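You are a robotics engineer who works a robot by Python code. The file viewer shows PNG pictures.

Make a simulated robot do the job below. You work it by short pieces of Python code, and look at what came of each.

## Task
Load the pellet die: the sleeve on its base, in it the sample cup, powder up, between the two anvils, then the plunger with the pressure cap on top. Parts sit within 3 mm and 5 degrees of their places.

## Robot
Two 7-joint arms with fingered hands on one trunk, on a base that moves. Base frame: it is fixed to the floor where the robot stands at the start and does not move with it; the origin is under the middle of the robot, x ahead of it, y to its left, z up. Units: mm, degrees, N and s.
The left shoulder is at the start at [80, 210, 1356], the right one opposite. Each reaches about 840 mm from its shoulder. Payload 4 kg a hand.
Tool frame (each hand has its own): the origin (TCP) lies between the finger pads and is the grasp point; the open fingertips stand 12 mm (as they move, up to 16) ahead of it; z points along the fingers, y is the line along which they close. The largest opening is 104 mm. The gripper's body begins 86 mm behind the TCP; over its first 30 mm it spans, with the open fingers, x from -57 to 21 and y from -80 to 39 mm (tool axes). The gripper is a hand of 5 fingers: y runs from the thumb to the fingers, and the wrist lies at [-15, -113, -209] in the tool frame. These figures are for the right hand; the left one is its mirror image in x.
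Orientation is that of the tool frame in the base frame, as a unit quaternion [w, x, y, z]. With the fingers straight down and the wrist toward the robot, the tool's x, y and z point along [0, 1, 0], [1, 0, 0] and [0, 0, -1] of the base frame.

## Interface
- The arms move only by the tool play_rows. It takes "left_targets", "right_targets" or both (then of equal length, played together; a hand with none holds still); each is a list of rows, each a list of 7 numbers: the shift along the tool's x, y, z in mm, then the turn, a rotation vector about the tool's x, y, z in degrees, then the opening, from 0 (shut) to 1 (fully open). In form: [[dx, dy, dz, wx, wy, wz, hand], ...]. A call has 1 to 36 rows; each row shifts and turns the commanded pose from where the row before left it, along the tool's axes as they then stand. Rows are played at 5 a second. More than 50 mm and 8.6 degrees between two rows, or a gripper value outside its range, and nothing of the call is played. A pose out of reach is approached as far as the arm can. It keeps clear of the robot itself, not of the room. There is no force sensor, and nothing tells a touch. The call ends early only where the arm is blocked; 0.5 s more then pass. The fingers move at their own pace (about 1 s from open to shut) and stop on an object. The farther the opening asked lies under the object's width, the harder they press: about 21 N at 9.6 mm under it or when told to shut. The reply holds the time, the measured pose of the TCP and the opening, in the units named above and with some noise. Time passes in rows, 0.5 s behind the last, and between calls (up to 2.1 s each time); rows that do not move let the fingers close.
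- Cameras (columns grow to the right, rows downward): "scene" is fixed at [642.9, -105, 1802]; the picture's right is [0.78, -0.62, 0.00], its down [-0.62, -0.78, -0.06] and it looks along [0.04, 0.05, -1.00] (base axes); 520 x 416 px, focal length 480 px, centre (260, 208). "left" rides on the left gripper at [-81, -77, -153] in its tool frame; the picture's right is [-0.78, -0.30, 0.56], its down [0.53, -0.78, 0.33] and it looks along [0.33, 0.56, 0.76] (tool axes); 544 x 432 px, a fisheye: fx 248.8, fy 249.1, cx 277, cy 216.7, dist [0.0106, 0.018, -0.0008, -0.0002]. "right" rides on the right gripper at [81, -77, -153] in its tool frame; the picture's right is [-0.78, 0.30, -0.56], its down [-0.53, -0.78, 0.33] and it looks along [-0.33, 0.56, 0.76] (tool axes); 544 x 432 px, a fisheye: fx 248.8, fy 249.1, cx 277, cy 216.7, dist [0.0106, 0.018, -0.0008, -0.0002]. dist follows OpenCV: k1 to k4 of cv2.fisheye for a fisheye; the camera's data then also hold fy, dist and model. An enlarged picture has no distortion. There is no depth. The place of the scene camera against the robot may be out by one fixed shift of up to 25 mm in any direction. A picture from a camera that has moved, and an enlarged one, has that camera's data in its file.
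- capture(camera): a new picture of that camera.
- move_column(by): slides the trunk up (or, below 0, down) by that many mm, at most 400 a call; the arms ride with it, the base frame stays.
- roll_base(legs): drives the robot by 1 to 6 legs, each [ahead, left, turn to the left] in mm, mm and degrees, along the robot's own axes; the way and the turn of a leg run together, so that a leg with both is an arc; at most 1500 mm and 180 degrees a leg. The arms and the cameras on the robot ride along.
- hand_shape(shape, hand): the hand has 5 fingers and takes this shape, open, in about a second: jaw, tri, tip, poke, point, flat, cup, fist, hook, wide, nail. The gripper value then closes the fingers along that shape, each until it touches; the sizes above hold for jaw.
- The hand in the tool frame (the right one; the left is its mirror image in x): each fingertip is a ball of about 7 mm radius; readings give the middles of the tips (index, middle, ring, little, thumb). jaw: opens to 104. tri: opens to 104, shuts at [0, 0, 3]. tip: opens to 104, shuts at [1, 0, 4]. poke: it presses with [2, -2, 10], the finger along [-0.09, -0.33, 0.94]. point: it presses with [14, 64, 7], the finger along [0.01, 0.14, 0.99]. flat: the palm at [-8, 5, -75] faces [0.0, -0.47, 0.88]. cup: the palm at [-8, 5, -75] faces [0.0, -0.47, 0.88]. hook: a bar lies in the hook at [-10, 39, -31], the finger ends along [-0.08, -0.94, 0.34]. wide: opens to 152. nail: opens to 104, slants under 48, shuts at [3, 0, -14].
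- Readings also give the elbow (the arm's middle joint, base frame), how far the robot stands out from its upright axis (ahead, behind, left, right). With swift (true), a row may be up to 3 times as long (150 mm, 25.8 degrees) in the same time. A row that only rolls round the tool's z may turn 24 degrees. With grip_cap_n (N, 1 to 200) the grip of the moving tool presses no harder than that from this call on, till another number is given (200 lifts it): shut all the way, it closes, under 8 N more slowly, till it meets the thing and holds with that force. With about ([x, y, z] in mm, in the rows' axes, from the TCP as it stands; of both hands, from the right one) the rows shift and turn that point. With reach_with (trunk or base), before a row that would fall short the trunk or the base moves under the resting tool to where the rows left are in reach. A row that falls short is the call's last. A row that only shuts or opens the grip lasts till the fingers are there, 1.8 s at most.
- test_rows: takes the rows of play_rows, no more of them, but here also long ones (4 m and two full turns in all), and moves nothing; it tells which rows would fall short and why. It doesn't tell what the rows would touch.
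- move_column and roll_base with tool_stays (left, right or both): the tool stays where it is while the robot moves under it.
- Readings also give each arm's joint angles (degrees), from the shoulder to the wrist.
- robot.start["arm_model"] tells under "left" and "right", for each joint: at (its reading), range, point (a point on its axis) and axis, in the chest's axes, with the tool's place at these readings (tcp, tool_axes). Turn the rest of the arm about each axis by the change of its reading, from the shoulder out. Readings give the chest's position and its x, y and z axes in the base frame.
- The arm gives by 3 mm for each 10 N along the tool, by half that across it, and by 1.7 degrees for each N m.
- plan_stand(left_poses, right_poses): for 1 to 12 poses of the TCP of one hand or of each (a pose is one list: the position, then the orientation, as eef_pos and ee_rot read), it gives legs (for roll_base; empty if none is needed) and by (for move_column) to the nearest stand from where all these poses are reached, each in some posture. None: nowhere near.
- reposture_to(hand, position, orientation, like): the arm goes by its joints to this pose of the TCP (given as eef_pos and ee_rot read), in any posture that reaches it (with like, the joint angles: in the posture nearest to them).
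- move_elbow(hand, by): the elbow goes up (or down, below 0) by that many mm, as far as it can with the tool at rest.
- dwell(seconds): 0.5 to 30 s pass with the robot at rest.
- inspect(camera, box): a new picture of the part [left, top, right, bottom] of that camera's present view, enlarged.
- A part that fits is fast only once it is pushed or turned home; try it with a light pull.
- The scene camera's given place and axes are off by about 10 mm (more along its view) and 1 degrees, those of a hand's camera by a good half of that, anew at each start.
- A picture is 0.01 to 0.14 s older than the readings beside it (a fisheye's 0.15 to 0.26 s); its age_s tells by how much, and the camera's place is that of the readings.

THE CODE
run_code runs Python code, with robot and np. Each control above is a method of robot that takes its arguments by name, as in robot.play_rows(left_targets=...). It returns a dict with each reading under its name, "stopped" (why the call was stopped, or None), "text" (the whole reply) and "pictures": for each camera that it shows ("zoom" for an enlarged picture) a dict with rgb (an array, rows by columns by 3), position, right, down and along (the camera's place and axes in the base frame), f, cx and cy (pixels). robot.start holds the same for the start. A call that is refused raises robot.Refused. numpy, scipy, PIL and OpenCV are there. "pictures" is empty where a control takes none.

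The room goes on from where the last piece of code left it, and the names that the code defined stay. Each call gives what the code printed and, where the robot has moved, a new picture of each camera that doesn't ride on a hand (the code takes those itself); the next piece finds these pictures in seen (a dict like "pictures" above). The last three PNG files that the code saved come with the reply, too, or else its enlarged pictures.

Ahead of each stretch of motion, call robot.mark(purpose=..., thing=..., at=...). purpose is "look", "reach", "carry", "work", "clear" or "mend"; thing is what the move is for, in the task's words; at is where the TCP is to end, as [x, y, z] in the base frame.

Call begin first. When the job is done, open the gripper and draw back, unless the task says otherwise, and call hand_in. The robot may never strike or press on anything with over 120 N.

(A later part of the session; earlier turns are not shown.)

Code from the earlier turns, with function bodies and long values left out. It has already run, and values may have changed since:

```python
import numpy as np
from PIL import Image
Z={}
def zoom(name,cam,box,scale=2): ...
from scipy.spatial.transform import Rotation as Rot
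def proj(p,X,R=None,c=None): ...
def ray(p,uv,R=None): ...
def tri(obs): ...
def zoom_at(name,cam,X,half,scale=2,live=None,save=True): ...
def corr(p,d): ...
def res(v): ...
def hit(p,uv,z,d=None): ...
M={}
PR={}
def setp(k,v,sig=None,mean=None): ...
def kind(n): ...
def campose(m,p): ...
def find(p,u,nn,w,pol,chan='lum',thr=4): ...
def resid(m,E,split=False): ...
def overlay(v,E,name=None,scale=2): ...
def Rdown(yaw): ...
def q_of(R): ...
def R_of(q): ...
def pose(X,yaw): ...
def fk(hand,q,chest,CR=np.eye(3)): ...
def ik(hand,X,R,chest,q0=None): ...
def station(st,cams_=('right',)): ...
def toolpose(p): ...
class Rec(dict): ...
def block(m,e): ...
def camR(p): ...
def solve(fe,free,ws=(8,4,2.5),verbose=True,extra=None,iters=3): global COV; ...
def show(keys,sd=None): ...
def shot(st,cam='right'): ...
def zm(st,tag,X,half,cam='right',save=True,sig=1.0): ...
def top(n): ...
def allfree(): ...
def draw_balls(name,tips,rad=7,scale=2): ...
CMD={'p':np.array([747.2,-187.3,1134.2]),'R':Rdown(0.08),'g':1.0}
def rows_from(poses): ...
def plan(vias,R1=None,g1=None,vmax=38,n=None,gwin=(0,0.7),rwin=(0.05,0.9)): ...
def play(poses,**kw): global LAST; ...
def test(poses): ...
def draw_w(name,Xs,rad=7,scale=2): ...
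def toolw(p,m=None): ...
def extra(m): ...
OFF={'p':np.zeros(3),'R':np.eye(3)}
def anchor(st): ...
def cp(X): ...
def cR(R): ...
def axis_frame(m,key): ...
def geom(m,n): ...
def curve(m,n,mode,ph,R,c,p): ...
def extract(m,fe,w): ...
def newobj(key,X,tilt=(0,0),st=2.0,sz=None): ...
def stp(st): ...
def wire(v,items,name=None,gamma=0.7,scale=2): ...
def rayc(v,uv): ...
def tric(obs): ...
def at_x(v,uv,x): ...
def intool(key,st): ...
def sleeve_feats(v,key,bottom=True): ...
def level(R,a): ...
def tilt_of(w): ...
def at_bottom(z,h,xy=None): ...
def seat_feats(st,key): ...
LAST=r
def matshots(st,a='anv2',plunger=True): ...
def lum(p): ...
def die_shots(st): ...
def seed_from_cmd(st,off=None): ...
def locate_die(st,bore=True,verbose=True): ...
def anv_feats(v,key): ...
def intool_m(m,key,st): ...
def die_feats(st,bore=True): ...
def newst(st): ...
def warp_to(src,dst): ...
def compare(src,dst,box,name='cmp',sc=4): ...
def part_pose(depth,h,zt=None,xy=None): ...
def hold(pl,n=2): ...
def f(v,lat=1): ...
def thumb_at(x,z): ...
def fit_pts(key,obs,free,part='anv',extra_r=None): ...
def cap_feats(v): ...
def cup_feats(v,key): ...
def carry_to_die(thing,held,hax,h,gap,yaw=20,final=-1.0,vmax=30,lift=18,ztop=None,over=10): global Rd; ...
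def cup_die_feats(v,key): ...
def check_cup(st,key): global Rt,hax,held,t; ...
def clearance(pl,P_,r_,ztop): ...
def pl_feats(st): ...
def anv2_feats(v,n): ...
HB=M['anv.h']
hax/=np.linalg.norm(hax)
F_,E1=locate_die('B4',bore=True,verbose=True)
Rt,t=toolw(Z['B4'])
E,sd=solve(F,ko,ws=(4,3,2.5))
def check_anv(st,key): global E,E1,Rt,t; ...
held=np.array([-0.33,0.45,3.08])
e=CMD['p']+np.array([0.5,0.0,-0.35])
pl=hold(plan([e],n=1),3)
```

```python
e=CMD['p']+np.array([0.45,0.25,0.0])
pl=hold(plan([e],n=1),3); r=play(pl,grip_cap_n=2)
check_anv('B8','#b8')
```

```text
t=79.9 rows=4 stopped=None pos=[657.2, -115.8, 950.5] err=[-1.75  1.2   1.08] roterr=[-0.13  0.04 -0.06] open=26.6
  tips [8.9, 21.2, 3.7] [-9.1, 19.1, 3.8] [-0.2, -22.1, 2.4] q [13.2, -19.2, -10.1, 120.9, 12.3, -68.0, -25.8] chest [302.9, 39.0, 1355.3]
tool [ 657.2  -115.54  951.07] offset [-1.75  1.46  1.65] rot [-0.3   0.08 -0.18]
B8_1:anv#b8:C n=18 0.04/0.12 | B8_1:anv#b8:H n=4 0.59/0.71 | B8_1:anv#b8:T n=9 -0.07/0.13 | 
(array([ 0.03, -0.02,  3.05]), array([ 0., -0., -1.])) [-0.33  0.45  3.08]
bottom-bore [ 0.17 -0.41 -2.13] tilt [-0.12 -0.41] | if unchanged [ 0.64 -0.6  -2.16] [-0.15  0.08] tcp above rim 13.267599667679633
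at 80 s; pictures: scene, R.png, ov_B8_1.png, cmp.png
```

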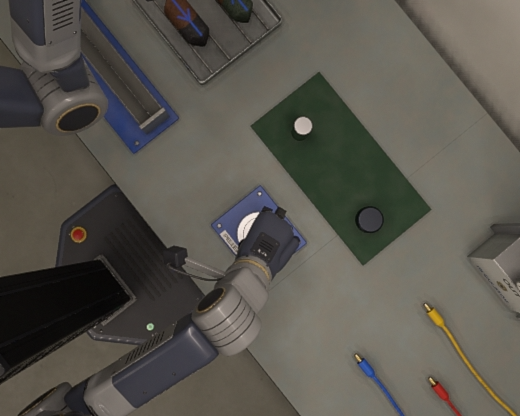

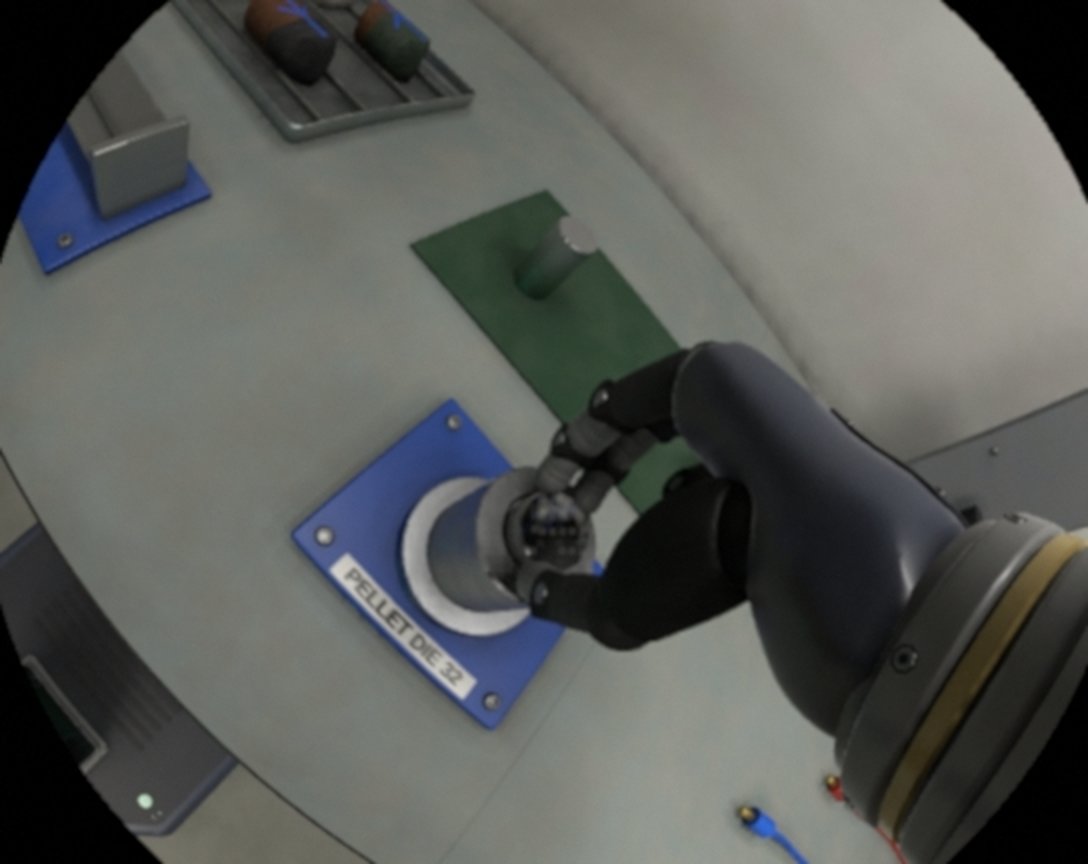

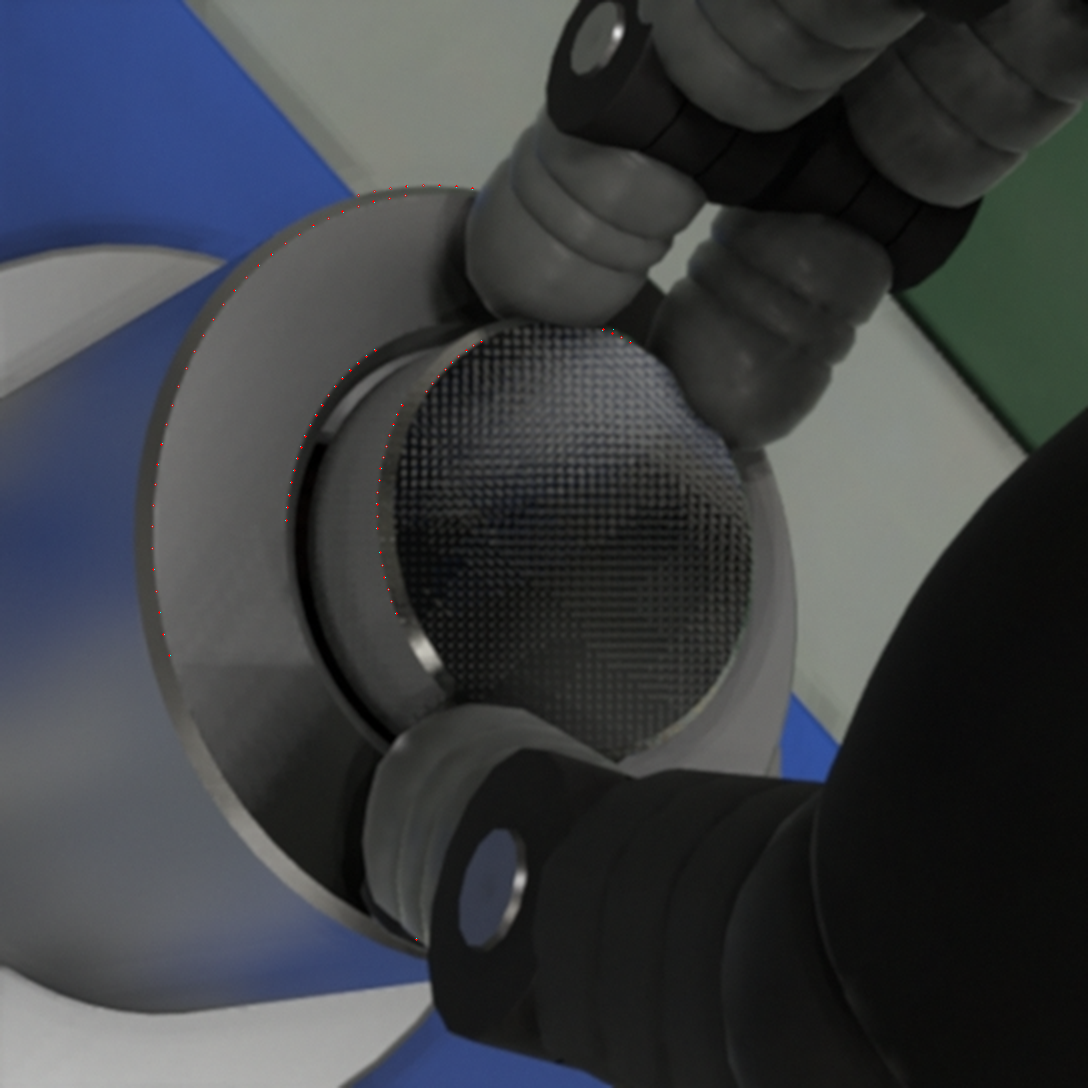

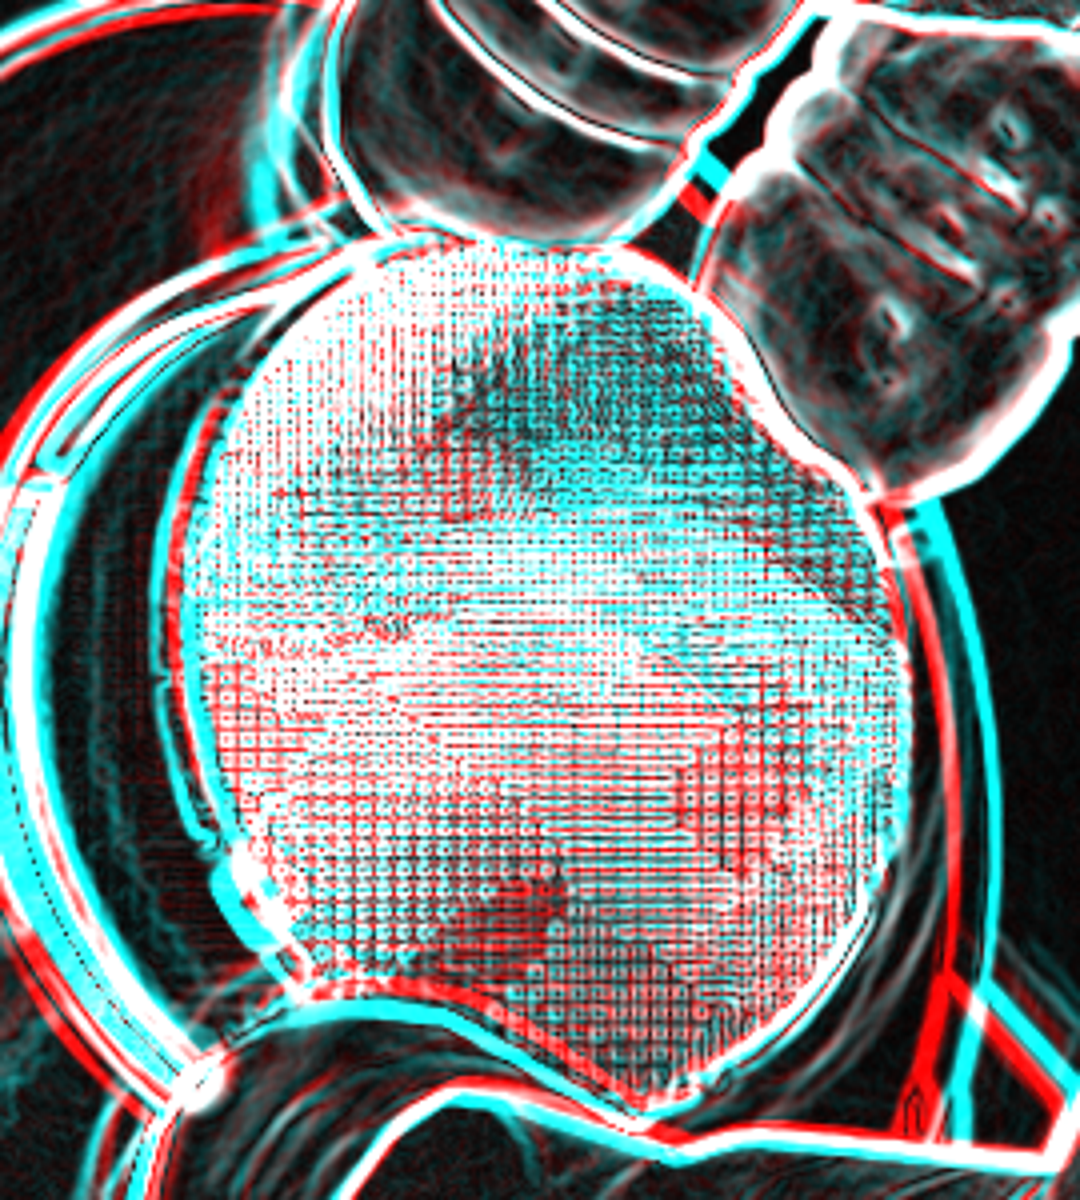

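```python
st='B8'; key='#b8'; n='anv'+key; v='B8_1'
zz=zm('B8','3',axis_frame(M,key)[0]+[0,0,-3],26,sig=1.5)
Rt,t=toolw(Z[st]); ko=newobj(key,axis_frame(M,key)[0],(0,0),st=4.0,sz=1.0)
F=[(v,n,'C',1,{'arc':[(-50,5)],'step':3,'thr':1.5}),(v,n,'T',1,{'arc':[(-85,-55)],'step':3}),(v,n,'B',-1,{'arc':[(-38,22)],'step':3,'thr':1.5}),(v,n,'T',1,{'arc':[(110,165)],'step':3})]
E,sd=solve(F,ko,ws=(4,3,2.5)); print(intool(key,st),sd)
X,Q=axis_frame(M,key); print('bottom-bore',X-Q[:,2]*HB-top('bore@die'),'tilt',tilt_of(Q[:,2]))
wire('B8_3',[(n,'T C B'),('bore@die','T C')])
compare('B7_1','B8_1',(120,130,400,410))
```

```text
B8_1:anv#b8:C n=18 0.06/0.09 | B8_1:anv#b8:T n=10 -0.02/0.17 | B8_1:anv#b8:B n=18 -0.11/0.19 | B8_1:anv#b8:T n=19 -0.04/0.29 | 
(array([-0.36,  0.52,  3.7 ]), array([ 0.02, -0.03, -1.  ])) {'#b8.x': np.float64(0.28082128652321325), '#b8.y': np.float64(0.14928452790678157), '#b8.z': np.float64(0.4915471733036128), '#b8.tx': np.float64(0.7802389138674749), '#b8.ty': np.float64(0.7886425913507635)}
bottom-bore [ 1.23 -0.68 -2.77] tilt [-0.49 -2.3 ]
at 80 s; pictures: B8_3.png, w_B8_3.png, cmp.png
```

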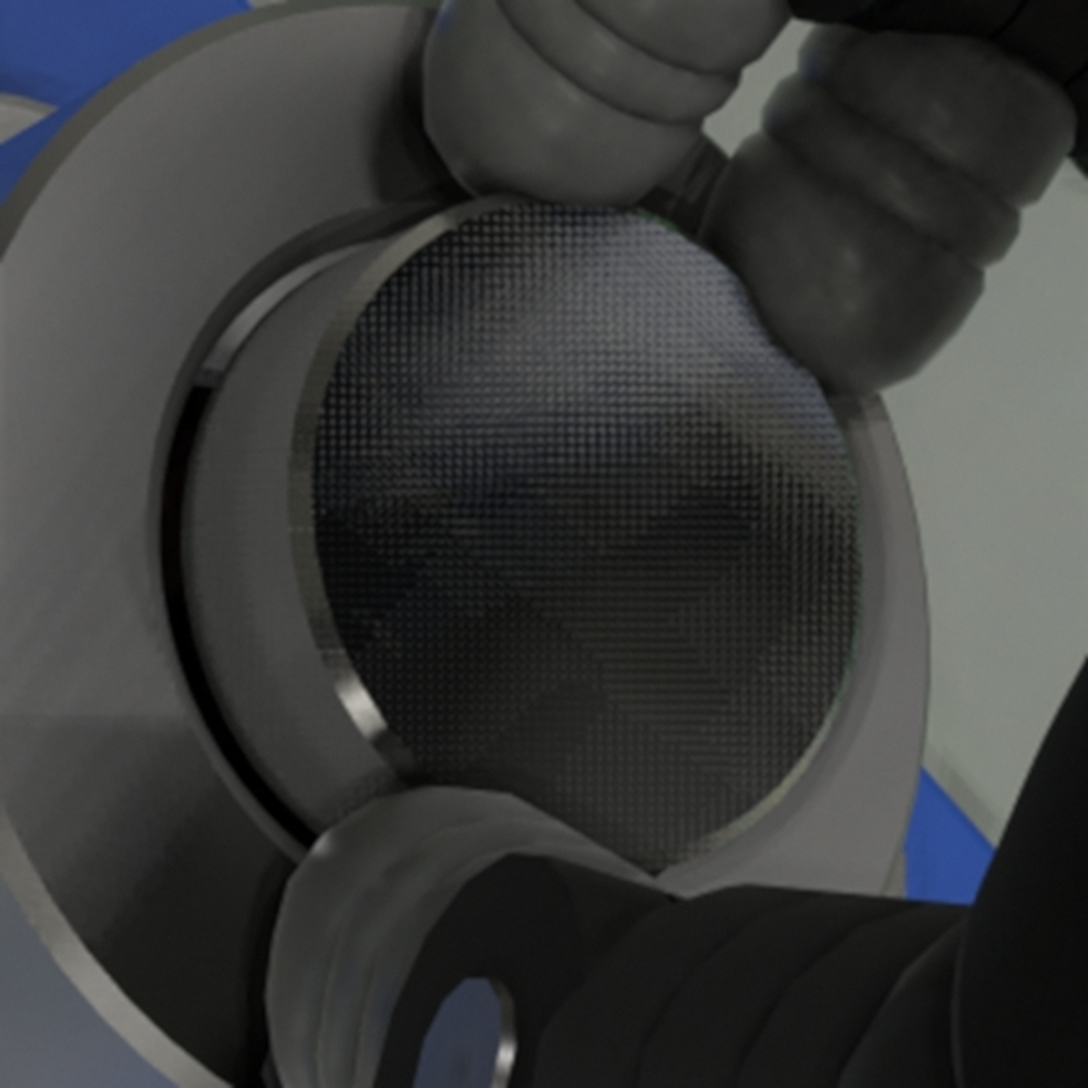

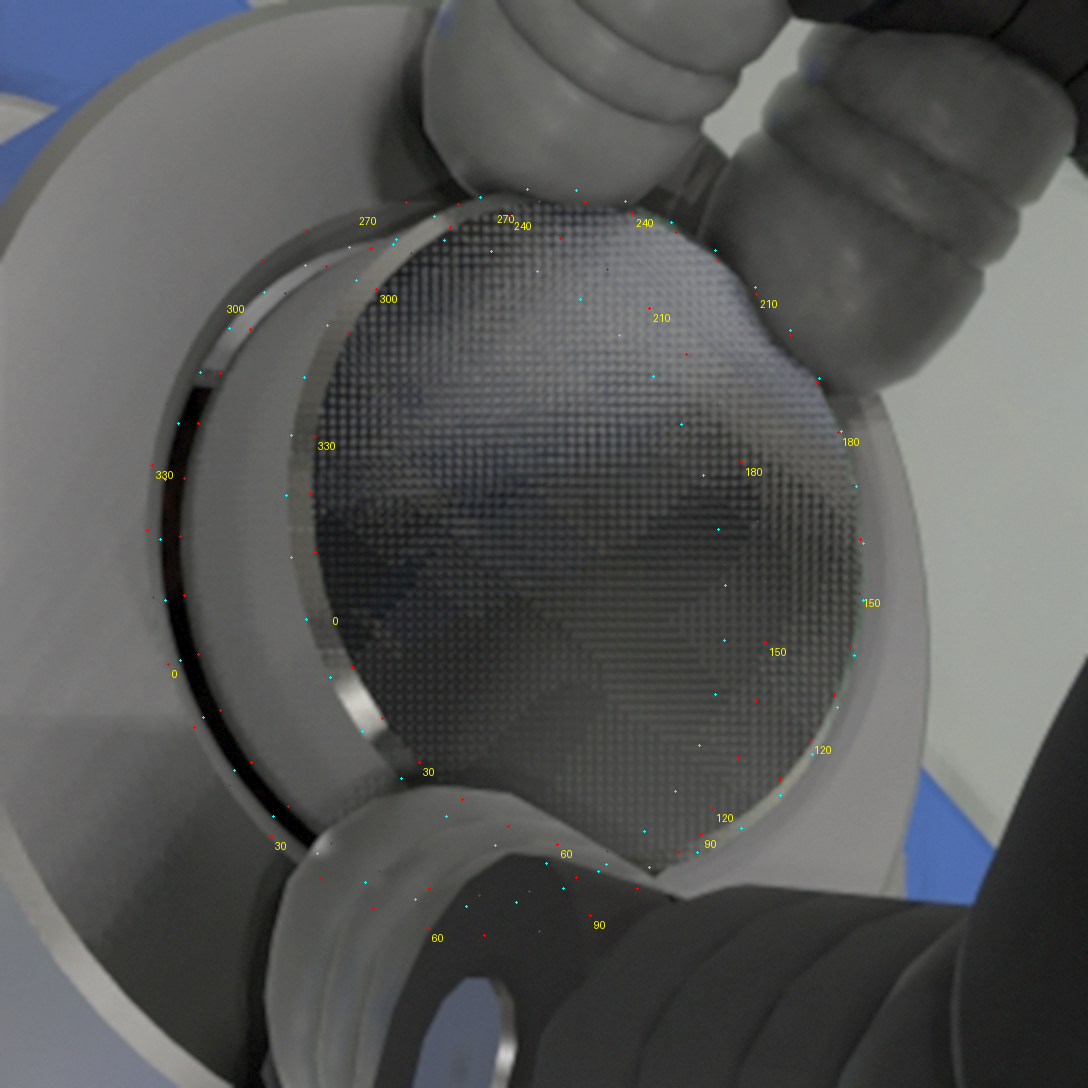

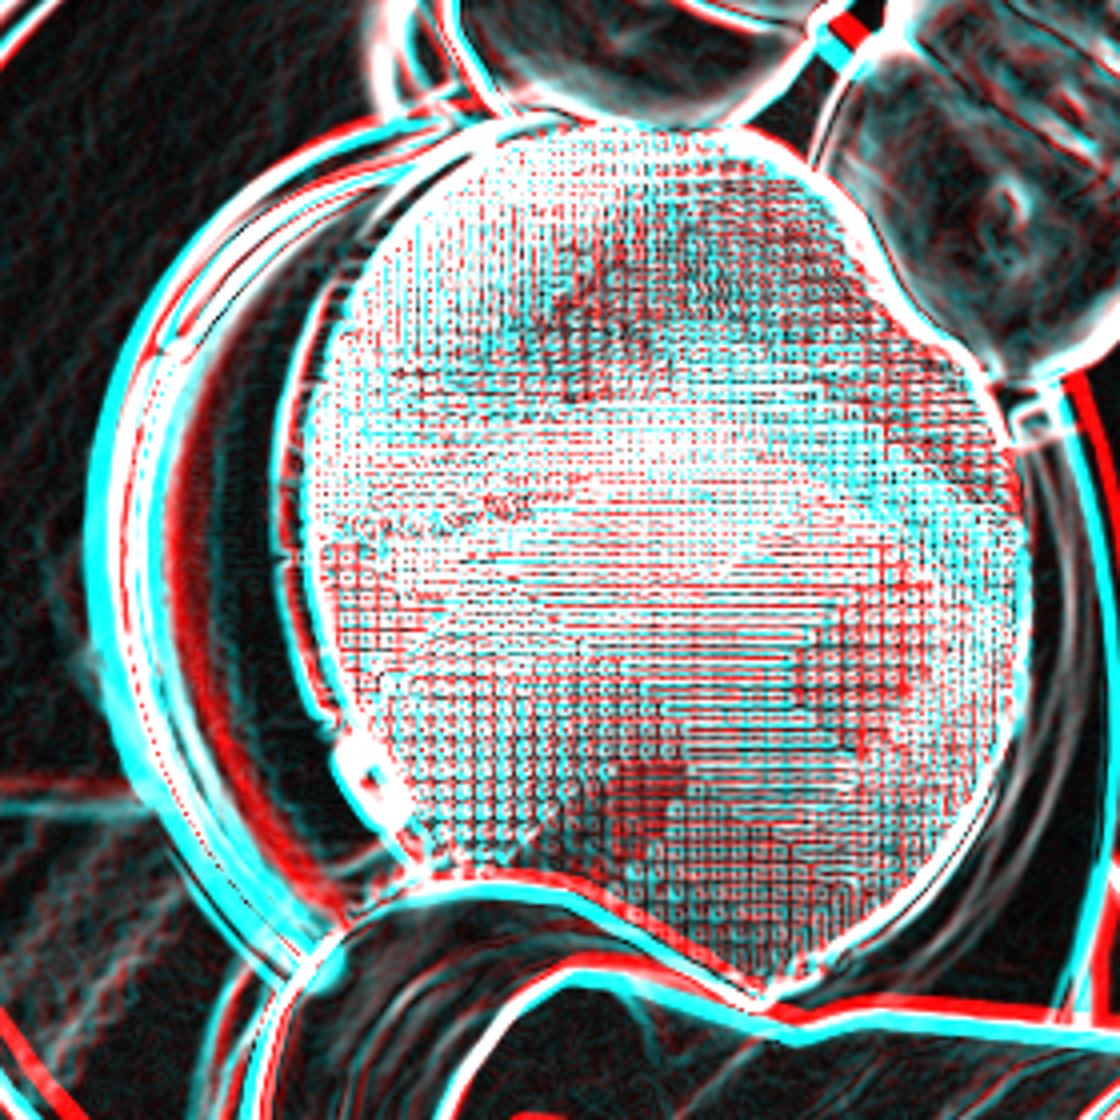

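```python
held=np.array([-0.1,0.2,3.3]); hax=np.array([0.015,-0.025,-1.]); hax/=np.linalg.norm(hax)
e=CMD['p']+np.array([-0.5,0.35,-0.25])
pl=hold(plan([e],n=1),2); r=play(pl)
def check_anv2(st,key,ref):
    global Rt,t
    die_shots(st); F_,E1=locate_die(st,bore=True,verbose=False)
    Rt,t=toolw(Z[st]); ko=newobj(key,Rt@held+t,tilt_of(Rt@hax),st=2.0,sz=0.3); n='anv'+key; v=st+'_1'
    F=[(v,n,'C',1,{'arc':[(-50,5)],'step':3,'thr':1.5}),(v,n,'T',1,{'arc':[(-85,-55)],'step':3}),(v,n,'T',1,{'arc':[(110,165)],'step':3})]
    E,sd=solve(F,ko,ws=(4,3,2.5)); print(intool(key,st),held)
    X,Q=axis_frame(M,key); print('bottom-bore',X-Q[:,2]*HB-top('bore@die'),'tilt',tilt_of(Q[:,2]),'| if unchanged',Rt@(held-hax*HB)+t-top('bore@die'),tilt_of(Rt@hax),'tcp above rim',t[2]-top('bore@die')[2])
    zm(st,'3',X+[0,0,-3],26,sig=1.5); compare(ref,v,(120,130,400,410))
check_anv2('B9','#b9','B8_1')
```

```text
t=80.8 rows=3 stopped=None pos=[657.6, -116.3, 950.0] err=[-0.85  0.35  0.83] roterr=[-0.06  0.14 -0.06] open=26.5
  tips [8.9, 21.2, 3.7] [-9.1, 19.1, 3.8] [-0.2, -22.1, 2.4] q [15.6, -19.6, -12.1, 121.0, 12.0, -68.0, -26.6] chest [303.0, 39.0, 1355.4]
tool [ 656.5  -114.44  950.75] offset [-1.95  2.21  1.58] rot [-0.29  0.07 -0.17]
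B9_1:anv#b9:C n=19 0.04/0.19 | B9_1:anv#b9:T n=10 -0.06/0.08 | B9_1:anv#b9:T n=18 0.06/0.27 | 
(array([-0.16,  0.44,  3.28]), array([ 0.04, -0.03, -1.  ])) [-0.1  0.2  3.3]
bottom-bore [ 0.39  0.32 -2.67] tilt [-1.72 -2.37] | if unchanged [ 0.03  0.59 -2.69] [-0.36 -1.84] tcp above rim 12.948420709111815
at 81 s; pictures: scene, R.png, B9_3.png, cmp.png
```

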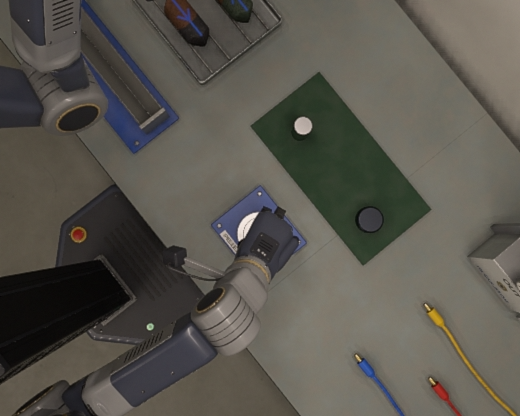

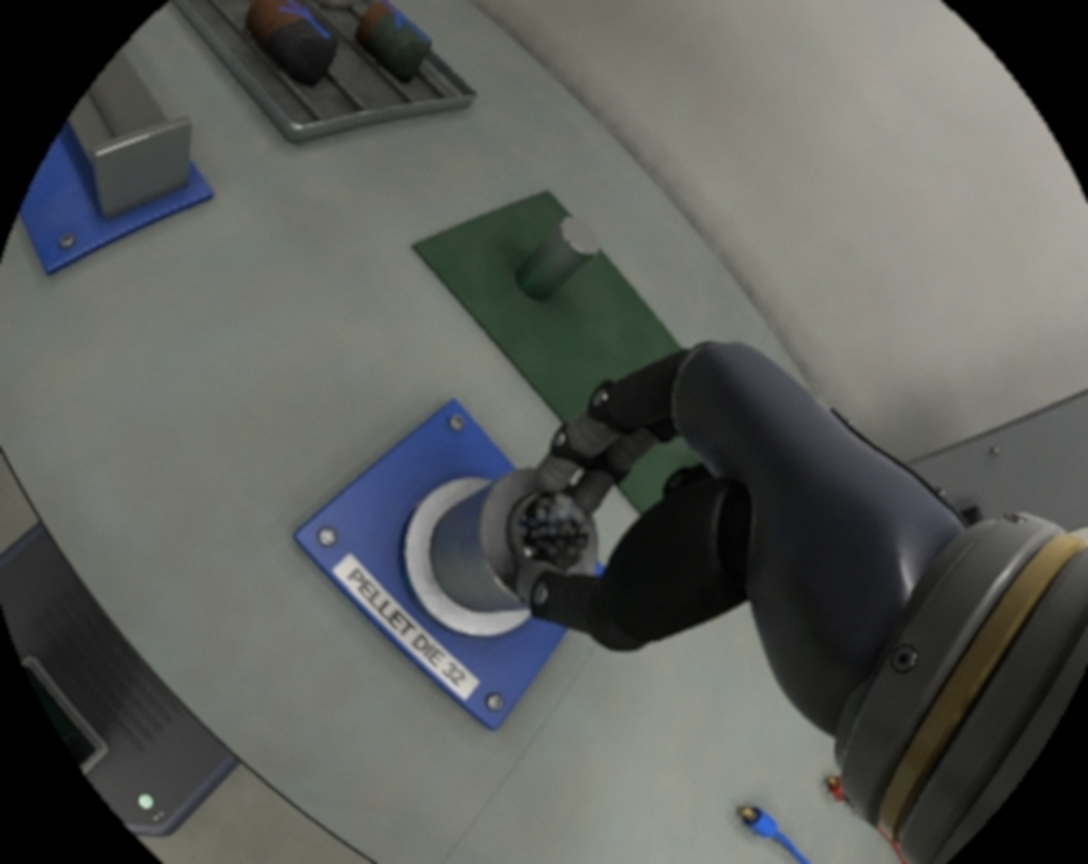

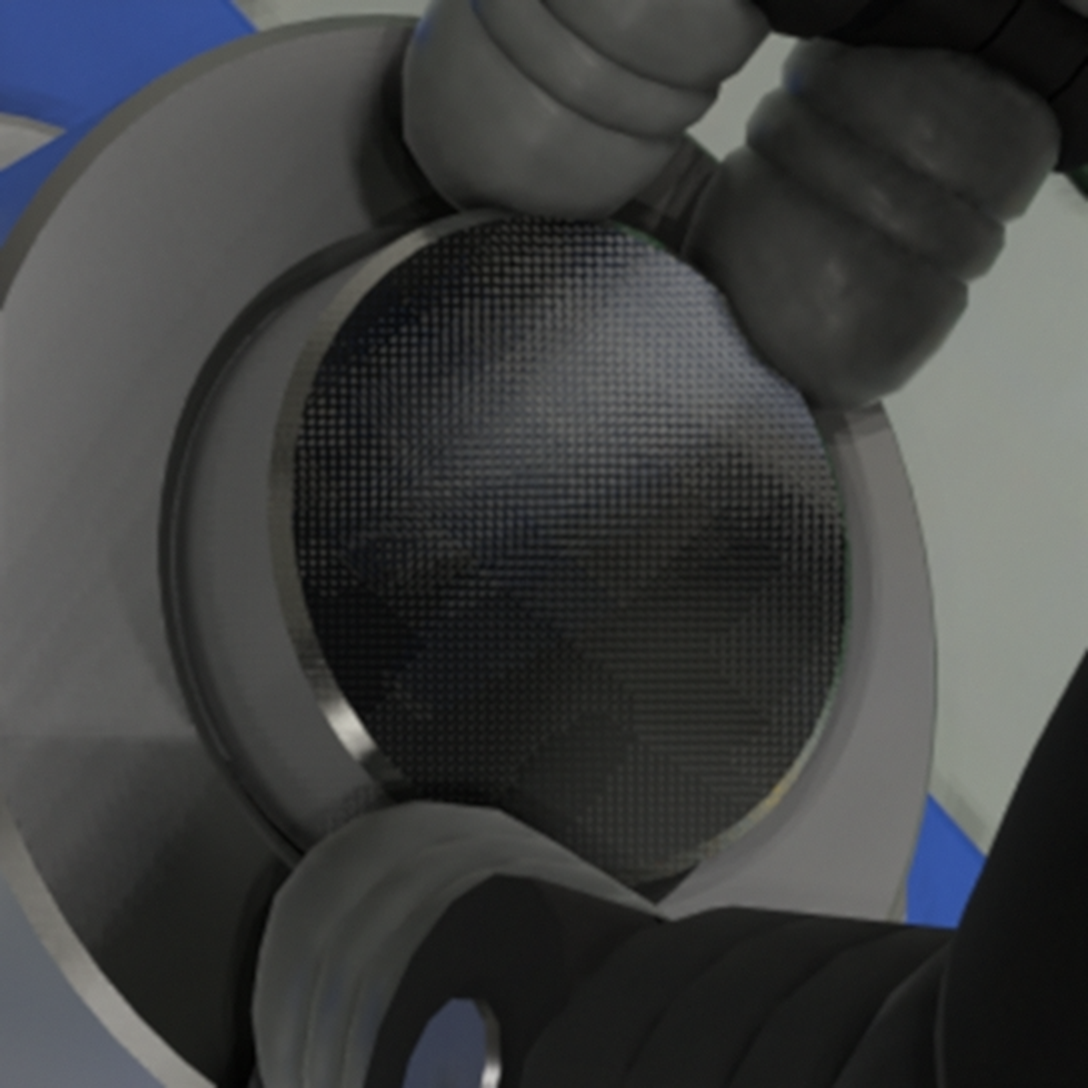

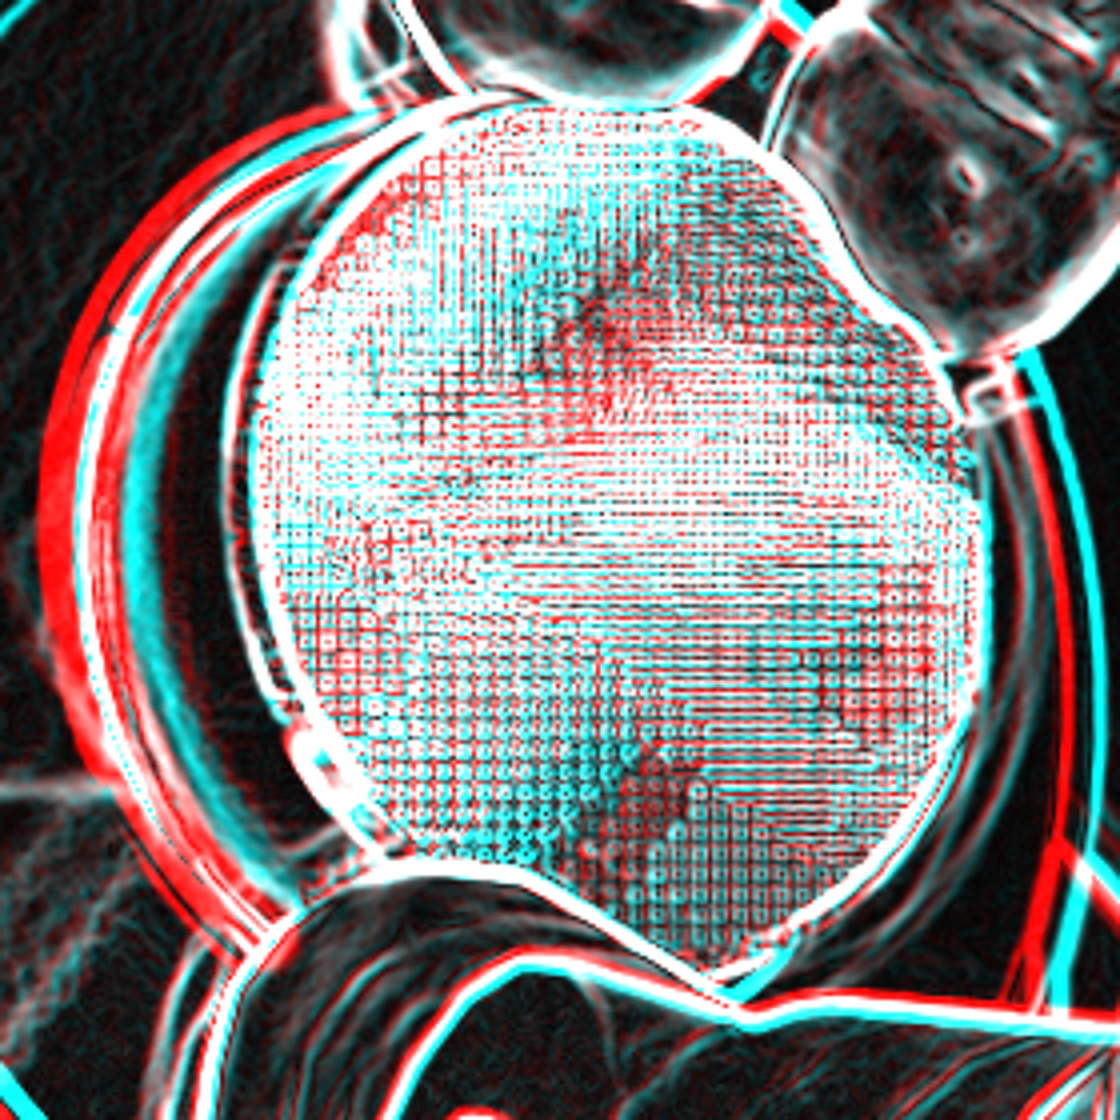

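```python
robot.mark(purpose='clear',thing='second anvil',at=[float(v_) for v_ in CMD['p']+OFF['p']])
pl=[(CMD['p'].copy(),CMD['R'].copy(),0.42)]; r=play(hold(pl,2))
die_shots('C1'); F_,E1=locate_die('C1',bore=True,verbose=False)
zm('C1','3',top('bore@die'),30,sig=1.5)
```

```text
t=82.4 rows=3 stopped=None pos=[657.4, -116.3, 950.1] err=[-1.05  0.35  0.93] roterr=[-0.13  0.04 -0.06] open=42.8
  tips [9.3, 29.0, 3.5] [-8.6, 28.6, 4.5] [-0.4, -30.4, 3.1] q [15.6, -19.6, -12.0, 121.0, 12.0, -68.0, -26.6] chest [302.8, 39.0, 1355.4]
tool [ 656.44 -114.71  951.23] offset [-2.    1.94  2.06] rot [-0.31  0.05 -0.18]
at 82 s; pictures: scene, R.png, C1_3.png
```

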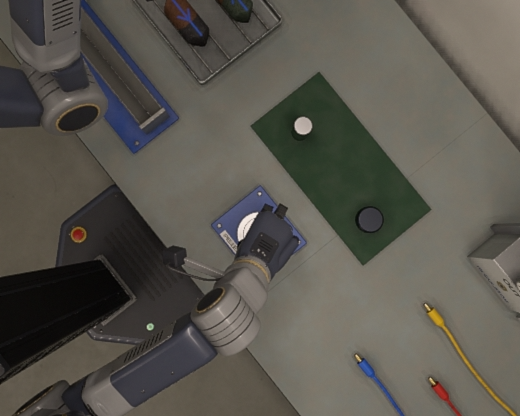

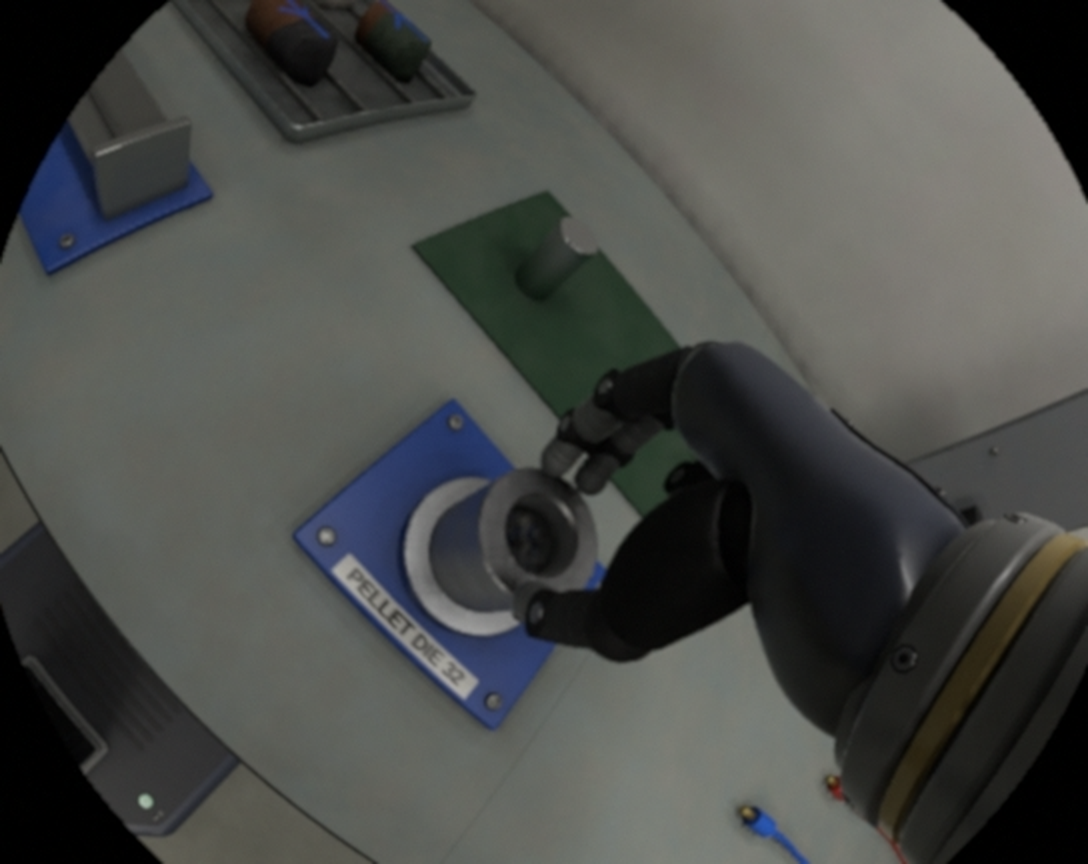

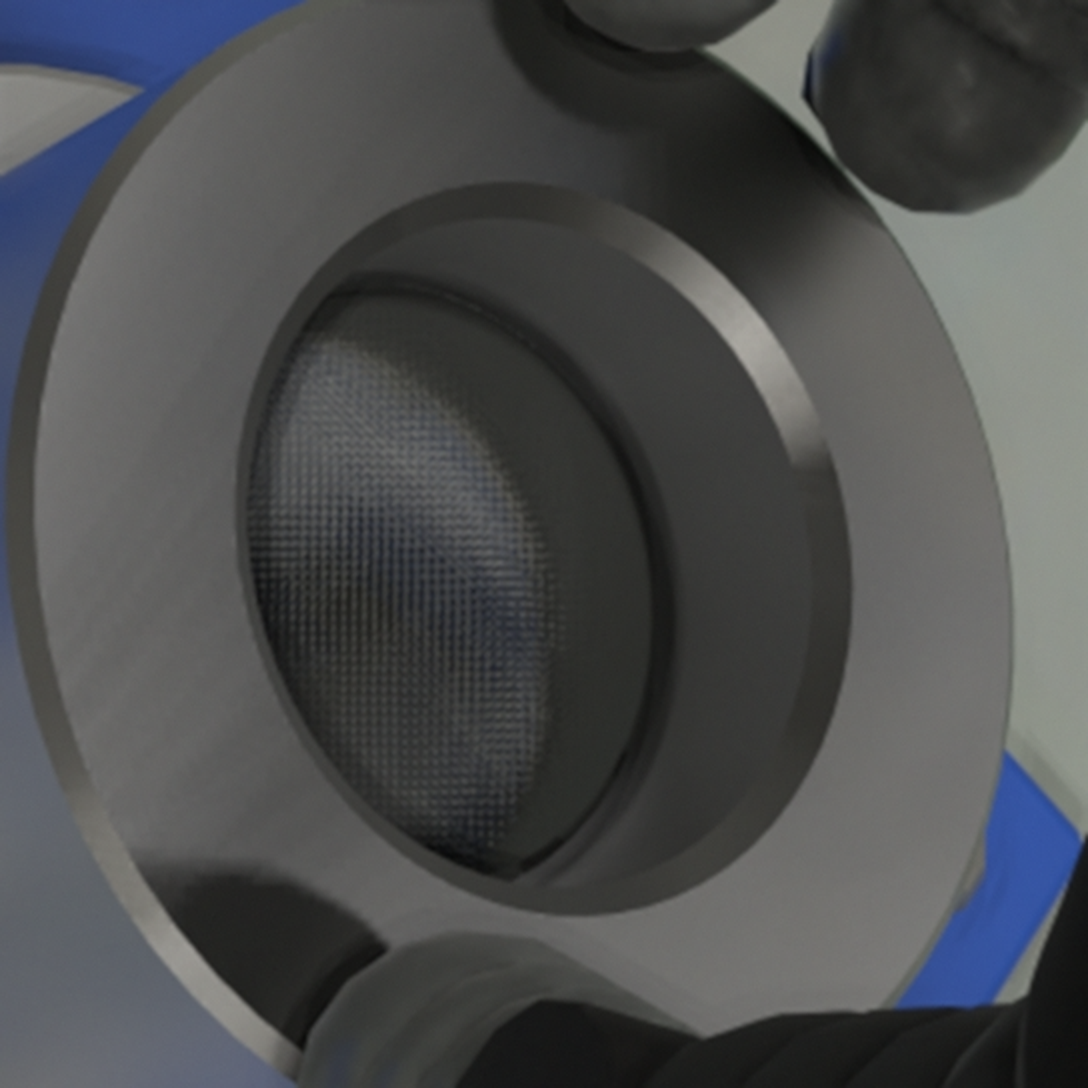

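```python
b=top('bore@die')
ko=newobj('#b10',[b[0],b[1],924.0],(0,0),st=1.0,sz=5); PR['#b10.x']=(b[0],0.3); PR['#b10.y']=(b[1],0.3)
E,sd=solve([('C1_3','anv#b10','T',-1,{'arc':[(115,250)],'step':3,'thr':1.0})],ko,ws=(14,8,4)); print(axis_frame(M,'#b10')[0],tilt_of(axis_frame(M,'#b10')[1][:,2]),sd)
overlay('C1_3',E)
zm('C1','p',top('plunger')+[0,0,-28],38)
zm('C1','c',top('cap')+[0,0,-10],38,save=False)
print(top('plunger'),top('cap'))
print(LAST['text'])
```

```text
C1_3:anv#b10:T n=45 -0.19/0.25 | 
[ 657.27 -114.94  923.11] [ 0.15 -0.95] {'#b10.x': np.float64(0.26513513333302535), '#b10.y': np.float64(0.16558655686570917), '#b10.z': np.float64(0.4111350130482093), '#b10.tx': np.float64(0.8174072000427488), '#b10.ty': np.float64(0.7962103456448898)}
[837.26 -11.89 922.16] [ 835.58 -222.    883.9 ]
time_s: 82.4
left_eef_pos: [801.1, 202.0, 1186.4]
left_ee_rot: [-0.001, 0.707, 0.707, 0.0]
left_opening: 103.7
left_shape: jaw
left_fingertips: [[-6.8, 58.0, 2.8], [10.9, 59.5, 4.1], [27.8, 60.2, -0.2], [43.1, 56.6, -19.0], [-0.6, -59.6, 2.8]]
left_joint angles: [-14.0, 43.0, 9.7, 110.5, -10.5, -115.4, -3.0]
left_elbow: [563.6, 201.8, 1121.1]
right_eef_pos: [657.4, -116.3, 950.1]
right_ee_rot: [0.001, 0.573, 0.819, 0.002]
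right_opening: 42.8
right_shape: tri
right_fingertips: [[9.3, 29.0, 3.5], [-8.6, 28.6, 4.5], [-24.9, -6.5, -54.9], [-36.1, -7.8, -61.6], [-0.4, -30.4, 3.1]]
right_joint angles: [15.6, -19.6, -12.0, 121.0, 12.0, -68.0, -26.6]
right_elbow: [266.4, -142.1, 1079.0]
right joints allow a turn about the tool's z of: [90.0, -80.0]
trunk travel left (down, up): [-731.0, 109.0]
robot x, y, heading: [302.6, 39.4, 0.1]
stands out: [576.0, 270.0, 288.0, 290.0]
chest position: [302.8, 39.0, 1355.4]
chest axes: [[1.0, -0.0001, -0.0018], [0.0001, 1.0, 0.0001], [0.0018, -0.0001, 1.0]]
at 82 s; pictures: ov_C1_3.png, C1_p.png
```

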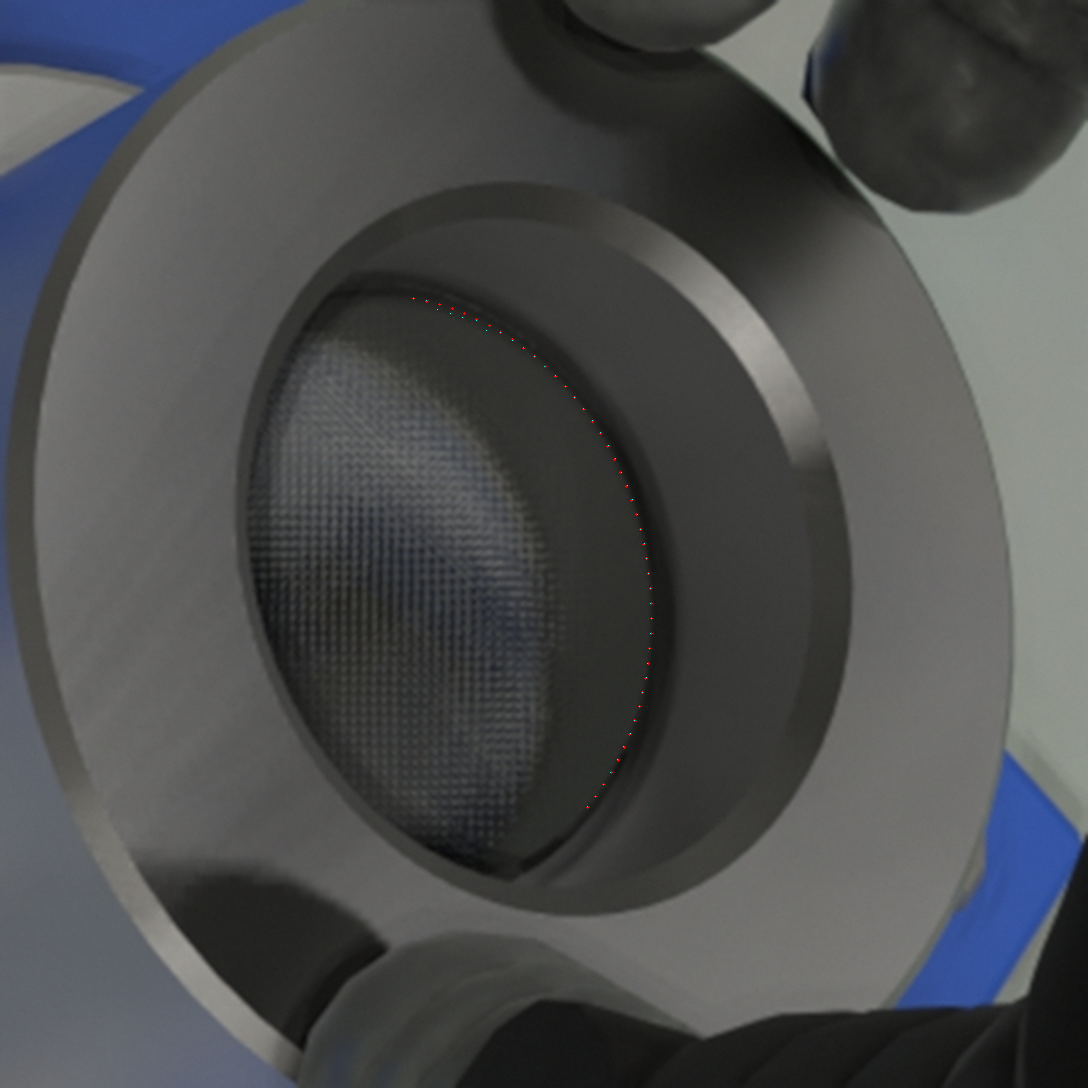

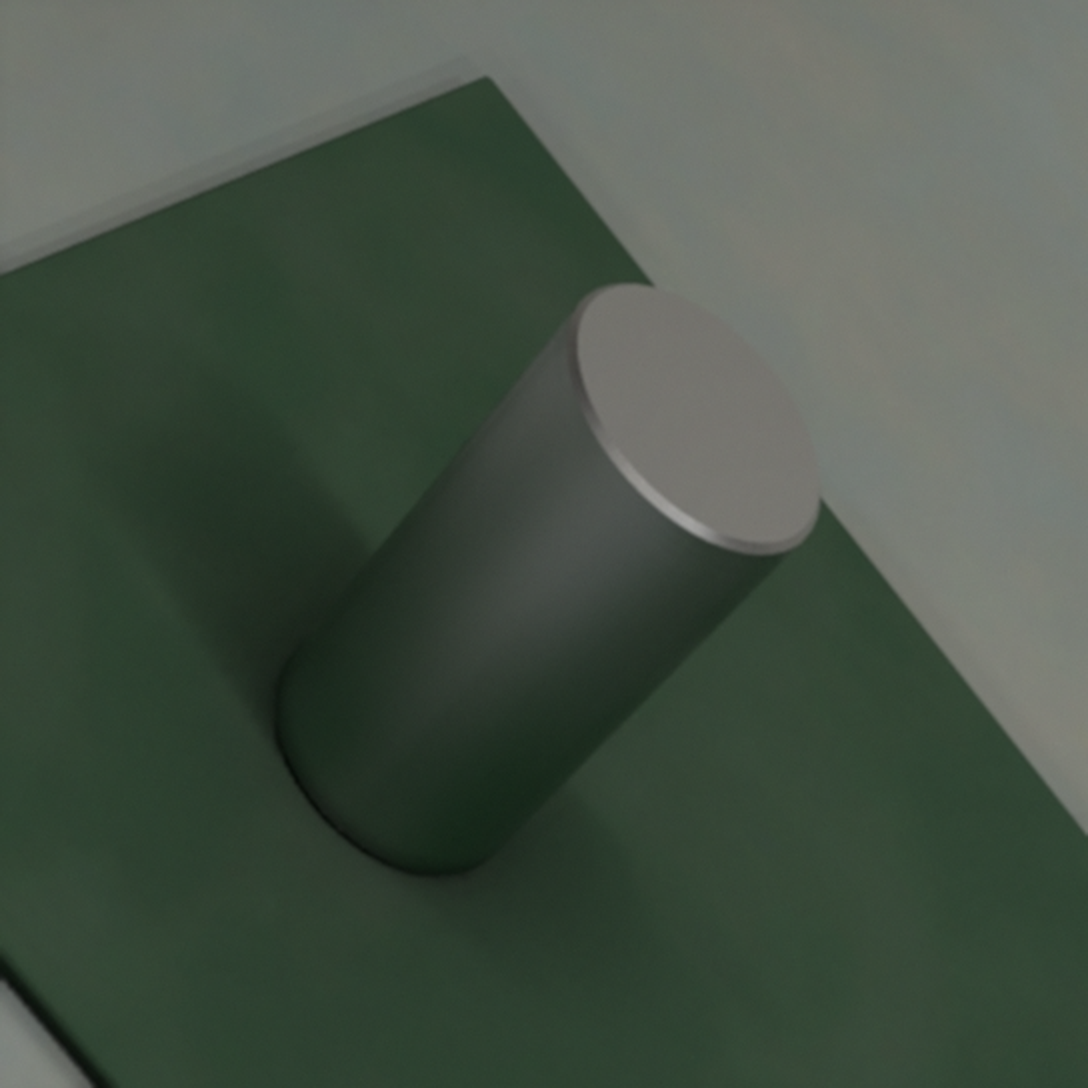

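```python
P=top('plunger'); Rg=Rdown(20)
OFF_die=OFF['p'].copy(); OFFR_die=OFF['R'].copy()
OFF['p']=np.array([-2.0,1.9,0.3]); OFF['R']=Rot.from_rotvec(np.radians([-0.2,0.0,-0.1])).as_matrix()
heldP=np.array([0,0.5,-14.0])
tgt=P-Rg@heldP; e0=cp(tgt); s0=CMD['p'].copy(); d=e0-s0
pl=plan([s0+[1,0.5,9],s0+d*[.15,.15,0]+[0,0,17],s0+d*[.6,.6,0]+[0,0,15],s0+d*[.93,.93,0]+[0,0,1],e0+[0,0,27],e0],cR(Rg),g1=0.52,vmax=34,gwin=(0.1,0.5))
pl=hold(pl,2)
print(np.array([p_[0] for p_ in pl]).round(0).tolist())
def clr(pl,P_,r_,zt):
    out=[]
    for X,R_,g in pl:
        X=X+OFF['p']; m=1e9; o=g*52+7.3
        for q,rad in [((9,o,4),9),((-9,o,4),9),((0,-o-1,3),9),((0,-o-9,-17),11)]:
            w=X+R_@np.array(q,float); dr=np.hypot(*(w[:2]-P_[:2]))-r_; dz=w[2]-zt; m=min(m,np.hypot(max(dr,0),max(dz,0))-rad)
        out.append(round(m))
    return out
print(clr(pl,P,16.2,P[2])); print(clr(pl,top('bore@die'),29.1,937.8))
test(pl)
```

```text
[[659.0, -117.0, 954.0], [667.0, -112.0, 963.0], [684.0, -102.0, 966.0], [707.0, -89.0, 966.0], [733.0, -74.0, 965.0], [760.0, -59.0, 964.0], [787.0, -43.0, 962.0], [812.0, -29.0, 956.0], [833.0, -17.0, 945.0], [839.0, -14.0, 927.0], [839.0, -14.0, 913.0], [839.0, -14.0, 908.0], [839.0, -14.0, 908.0], [839.0, -14.0, 908.0]]
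[155, 147, 127, 101, 73, 46, 28, 21, 14, 10, 10, 10, 10, 10]
[4, 13, 16, 16, 25, 49, 76, 100, 120, 125, 124, 124, 124, 124]
every row is in reach
right fingertips at the last pose, as now bent (base frame): [[862.0, 5.0, 905.0], [868.0, -12.0, 905.0], [839.0, -39.0, 964.0], [842.0, -50.0, 971.0], [809.0, -23.0, 906.0]]
at 82 s; pictures: scene
```

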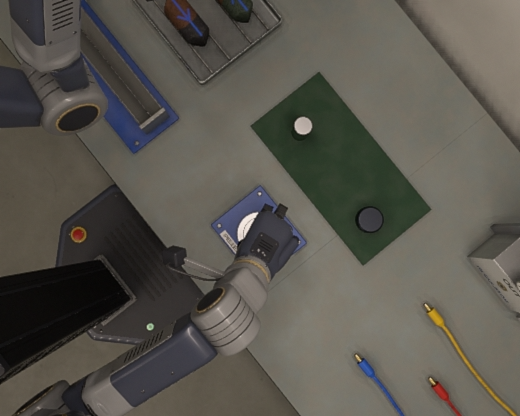

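```python
robot.mark(purpose='reach',thing='plunger',at=[float(v_) for v_ in tgt])
r=play(pl,grip_cap_n=200)
def pl_shots(st):
    p=shot(st); Image.fromarray(p['rgb']).resize((1088,864),Image.LANCZOS).save('R.png')
    zm(st,'2',top('plunger')+[0,0,-22],52,sig=1.3,save=False); zm(st,'m',[800,-60,861],(120,120),save=False)
pl_shots('C2'); seed_from_cmd('C2')
wire('C2_2',[('plunger','T C B S- S+')])
```

```text
t=85.3 rows=14 stopped=None pos=[837.5, -13.7, 908.0] err=[-1.29  0.26  0.14] roterr=[-0.13  0.09 -0.15] open=53.2
  tips [9.2, 33.1, 4.2] [-9.1, 33.9, 3.5] [-0.9, -35.5, 2.9] q [2.2, 18.9, -24.7, 79.1, 6.4, -59.2, 2.4] chest [303.0, 41.1, 1354.8]
at 85 s; pictures: scene, R.png, w_C2_2.png
```

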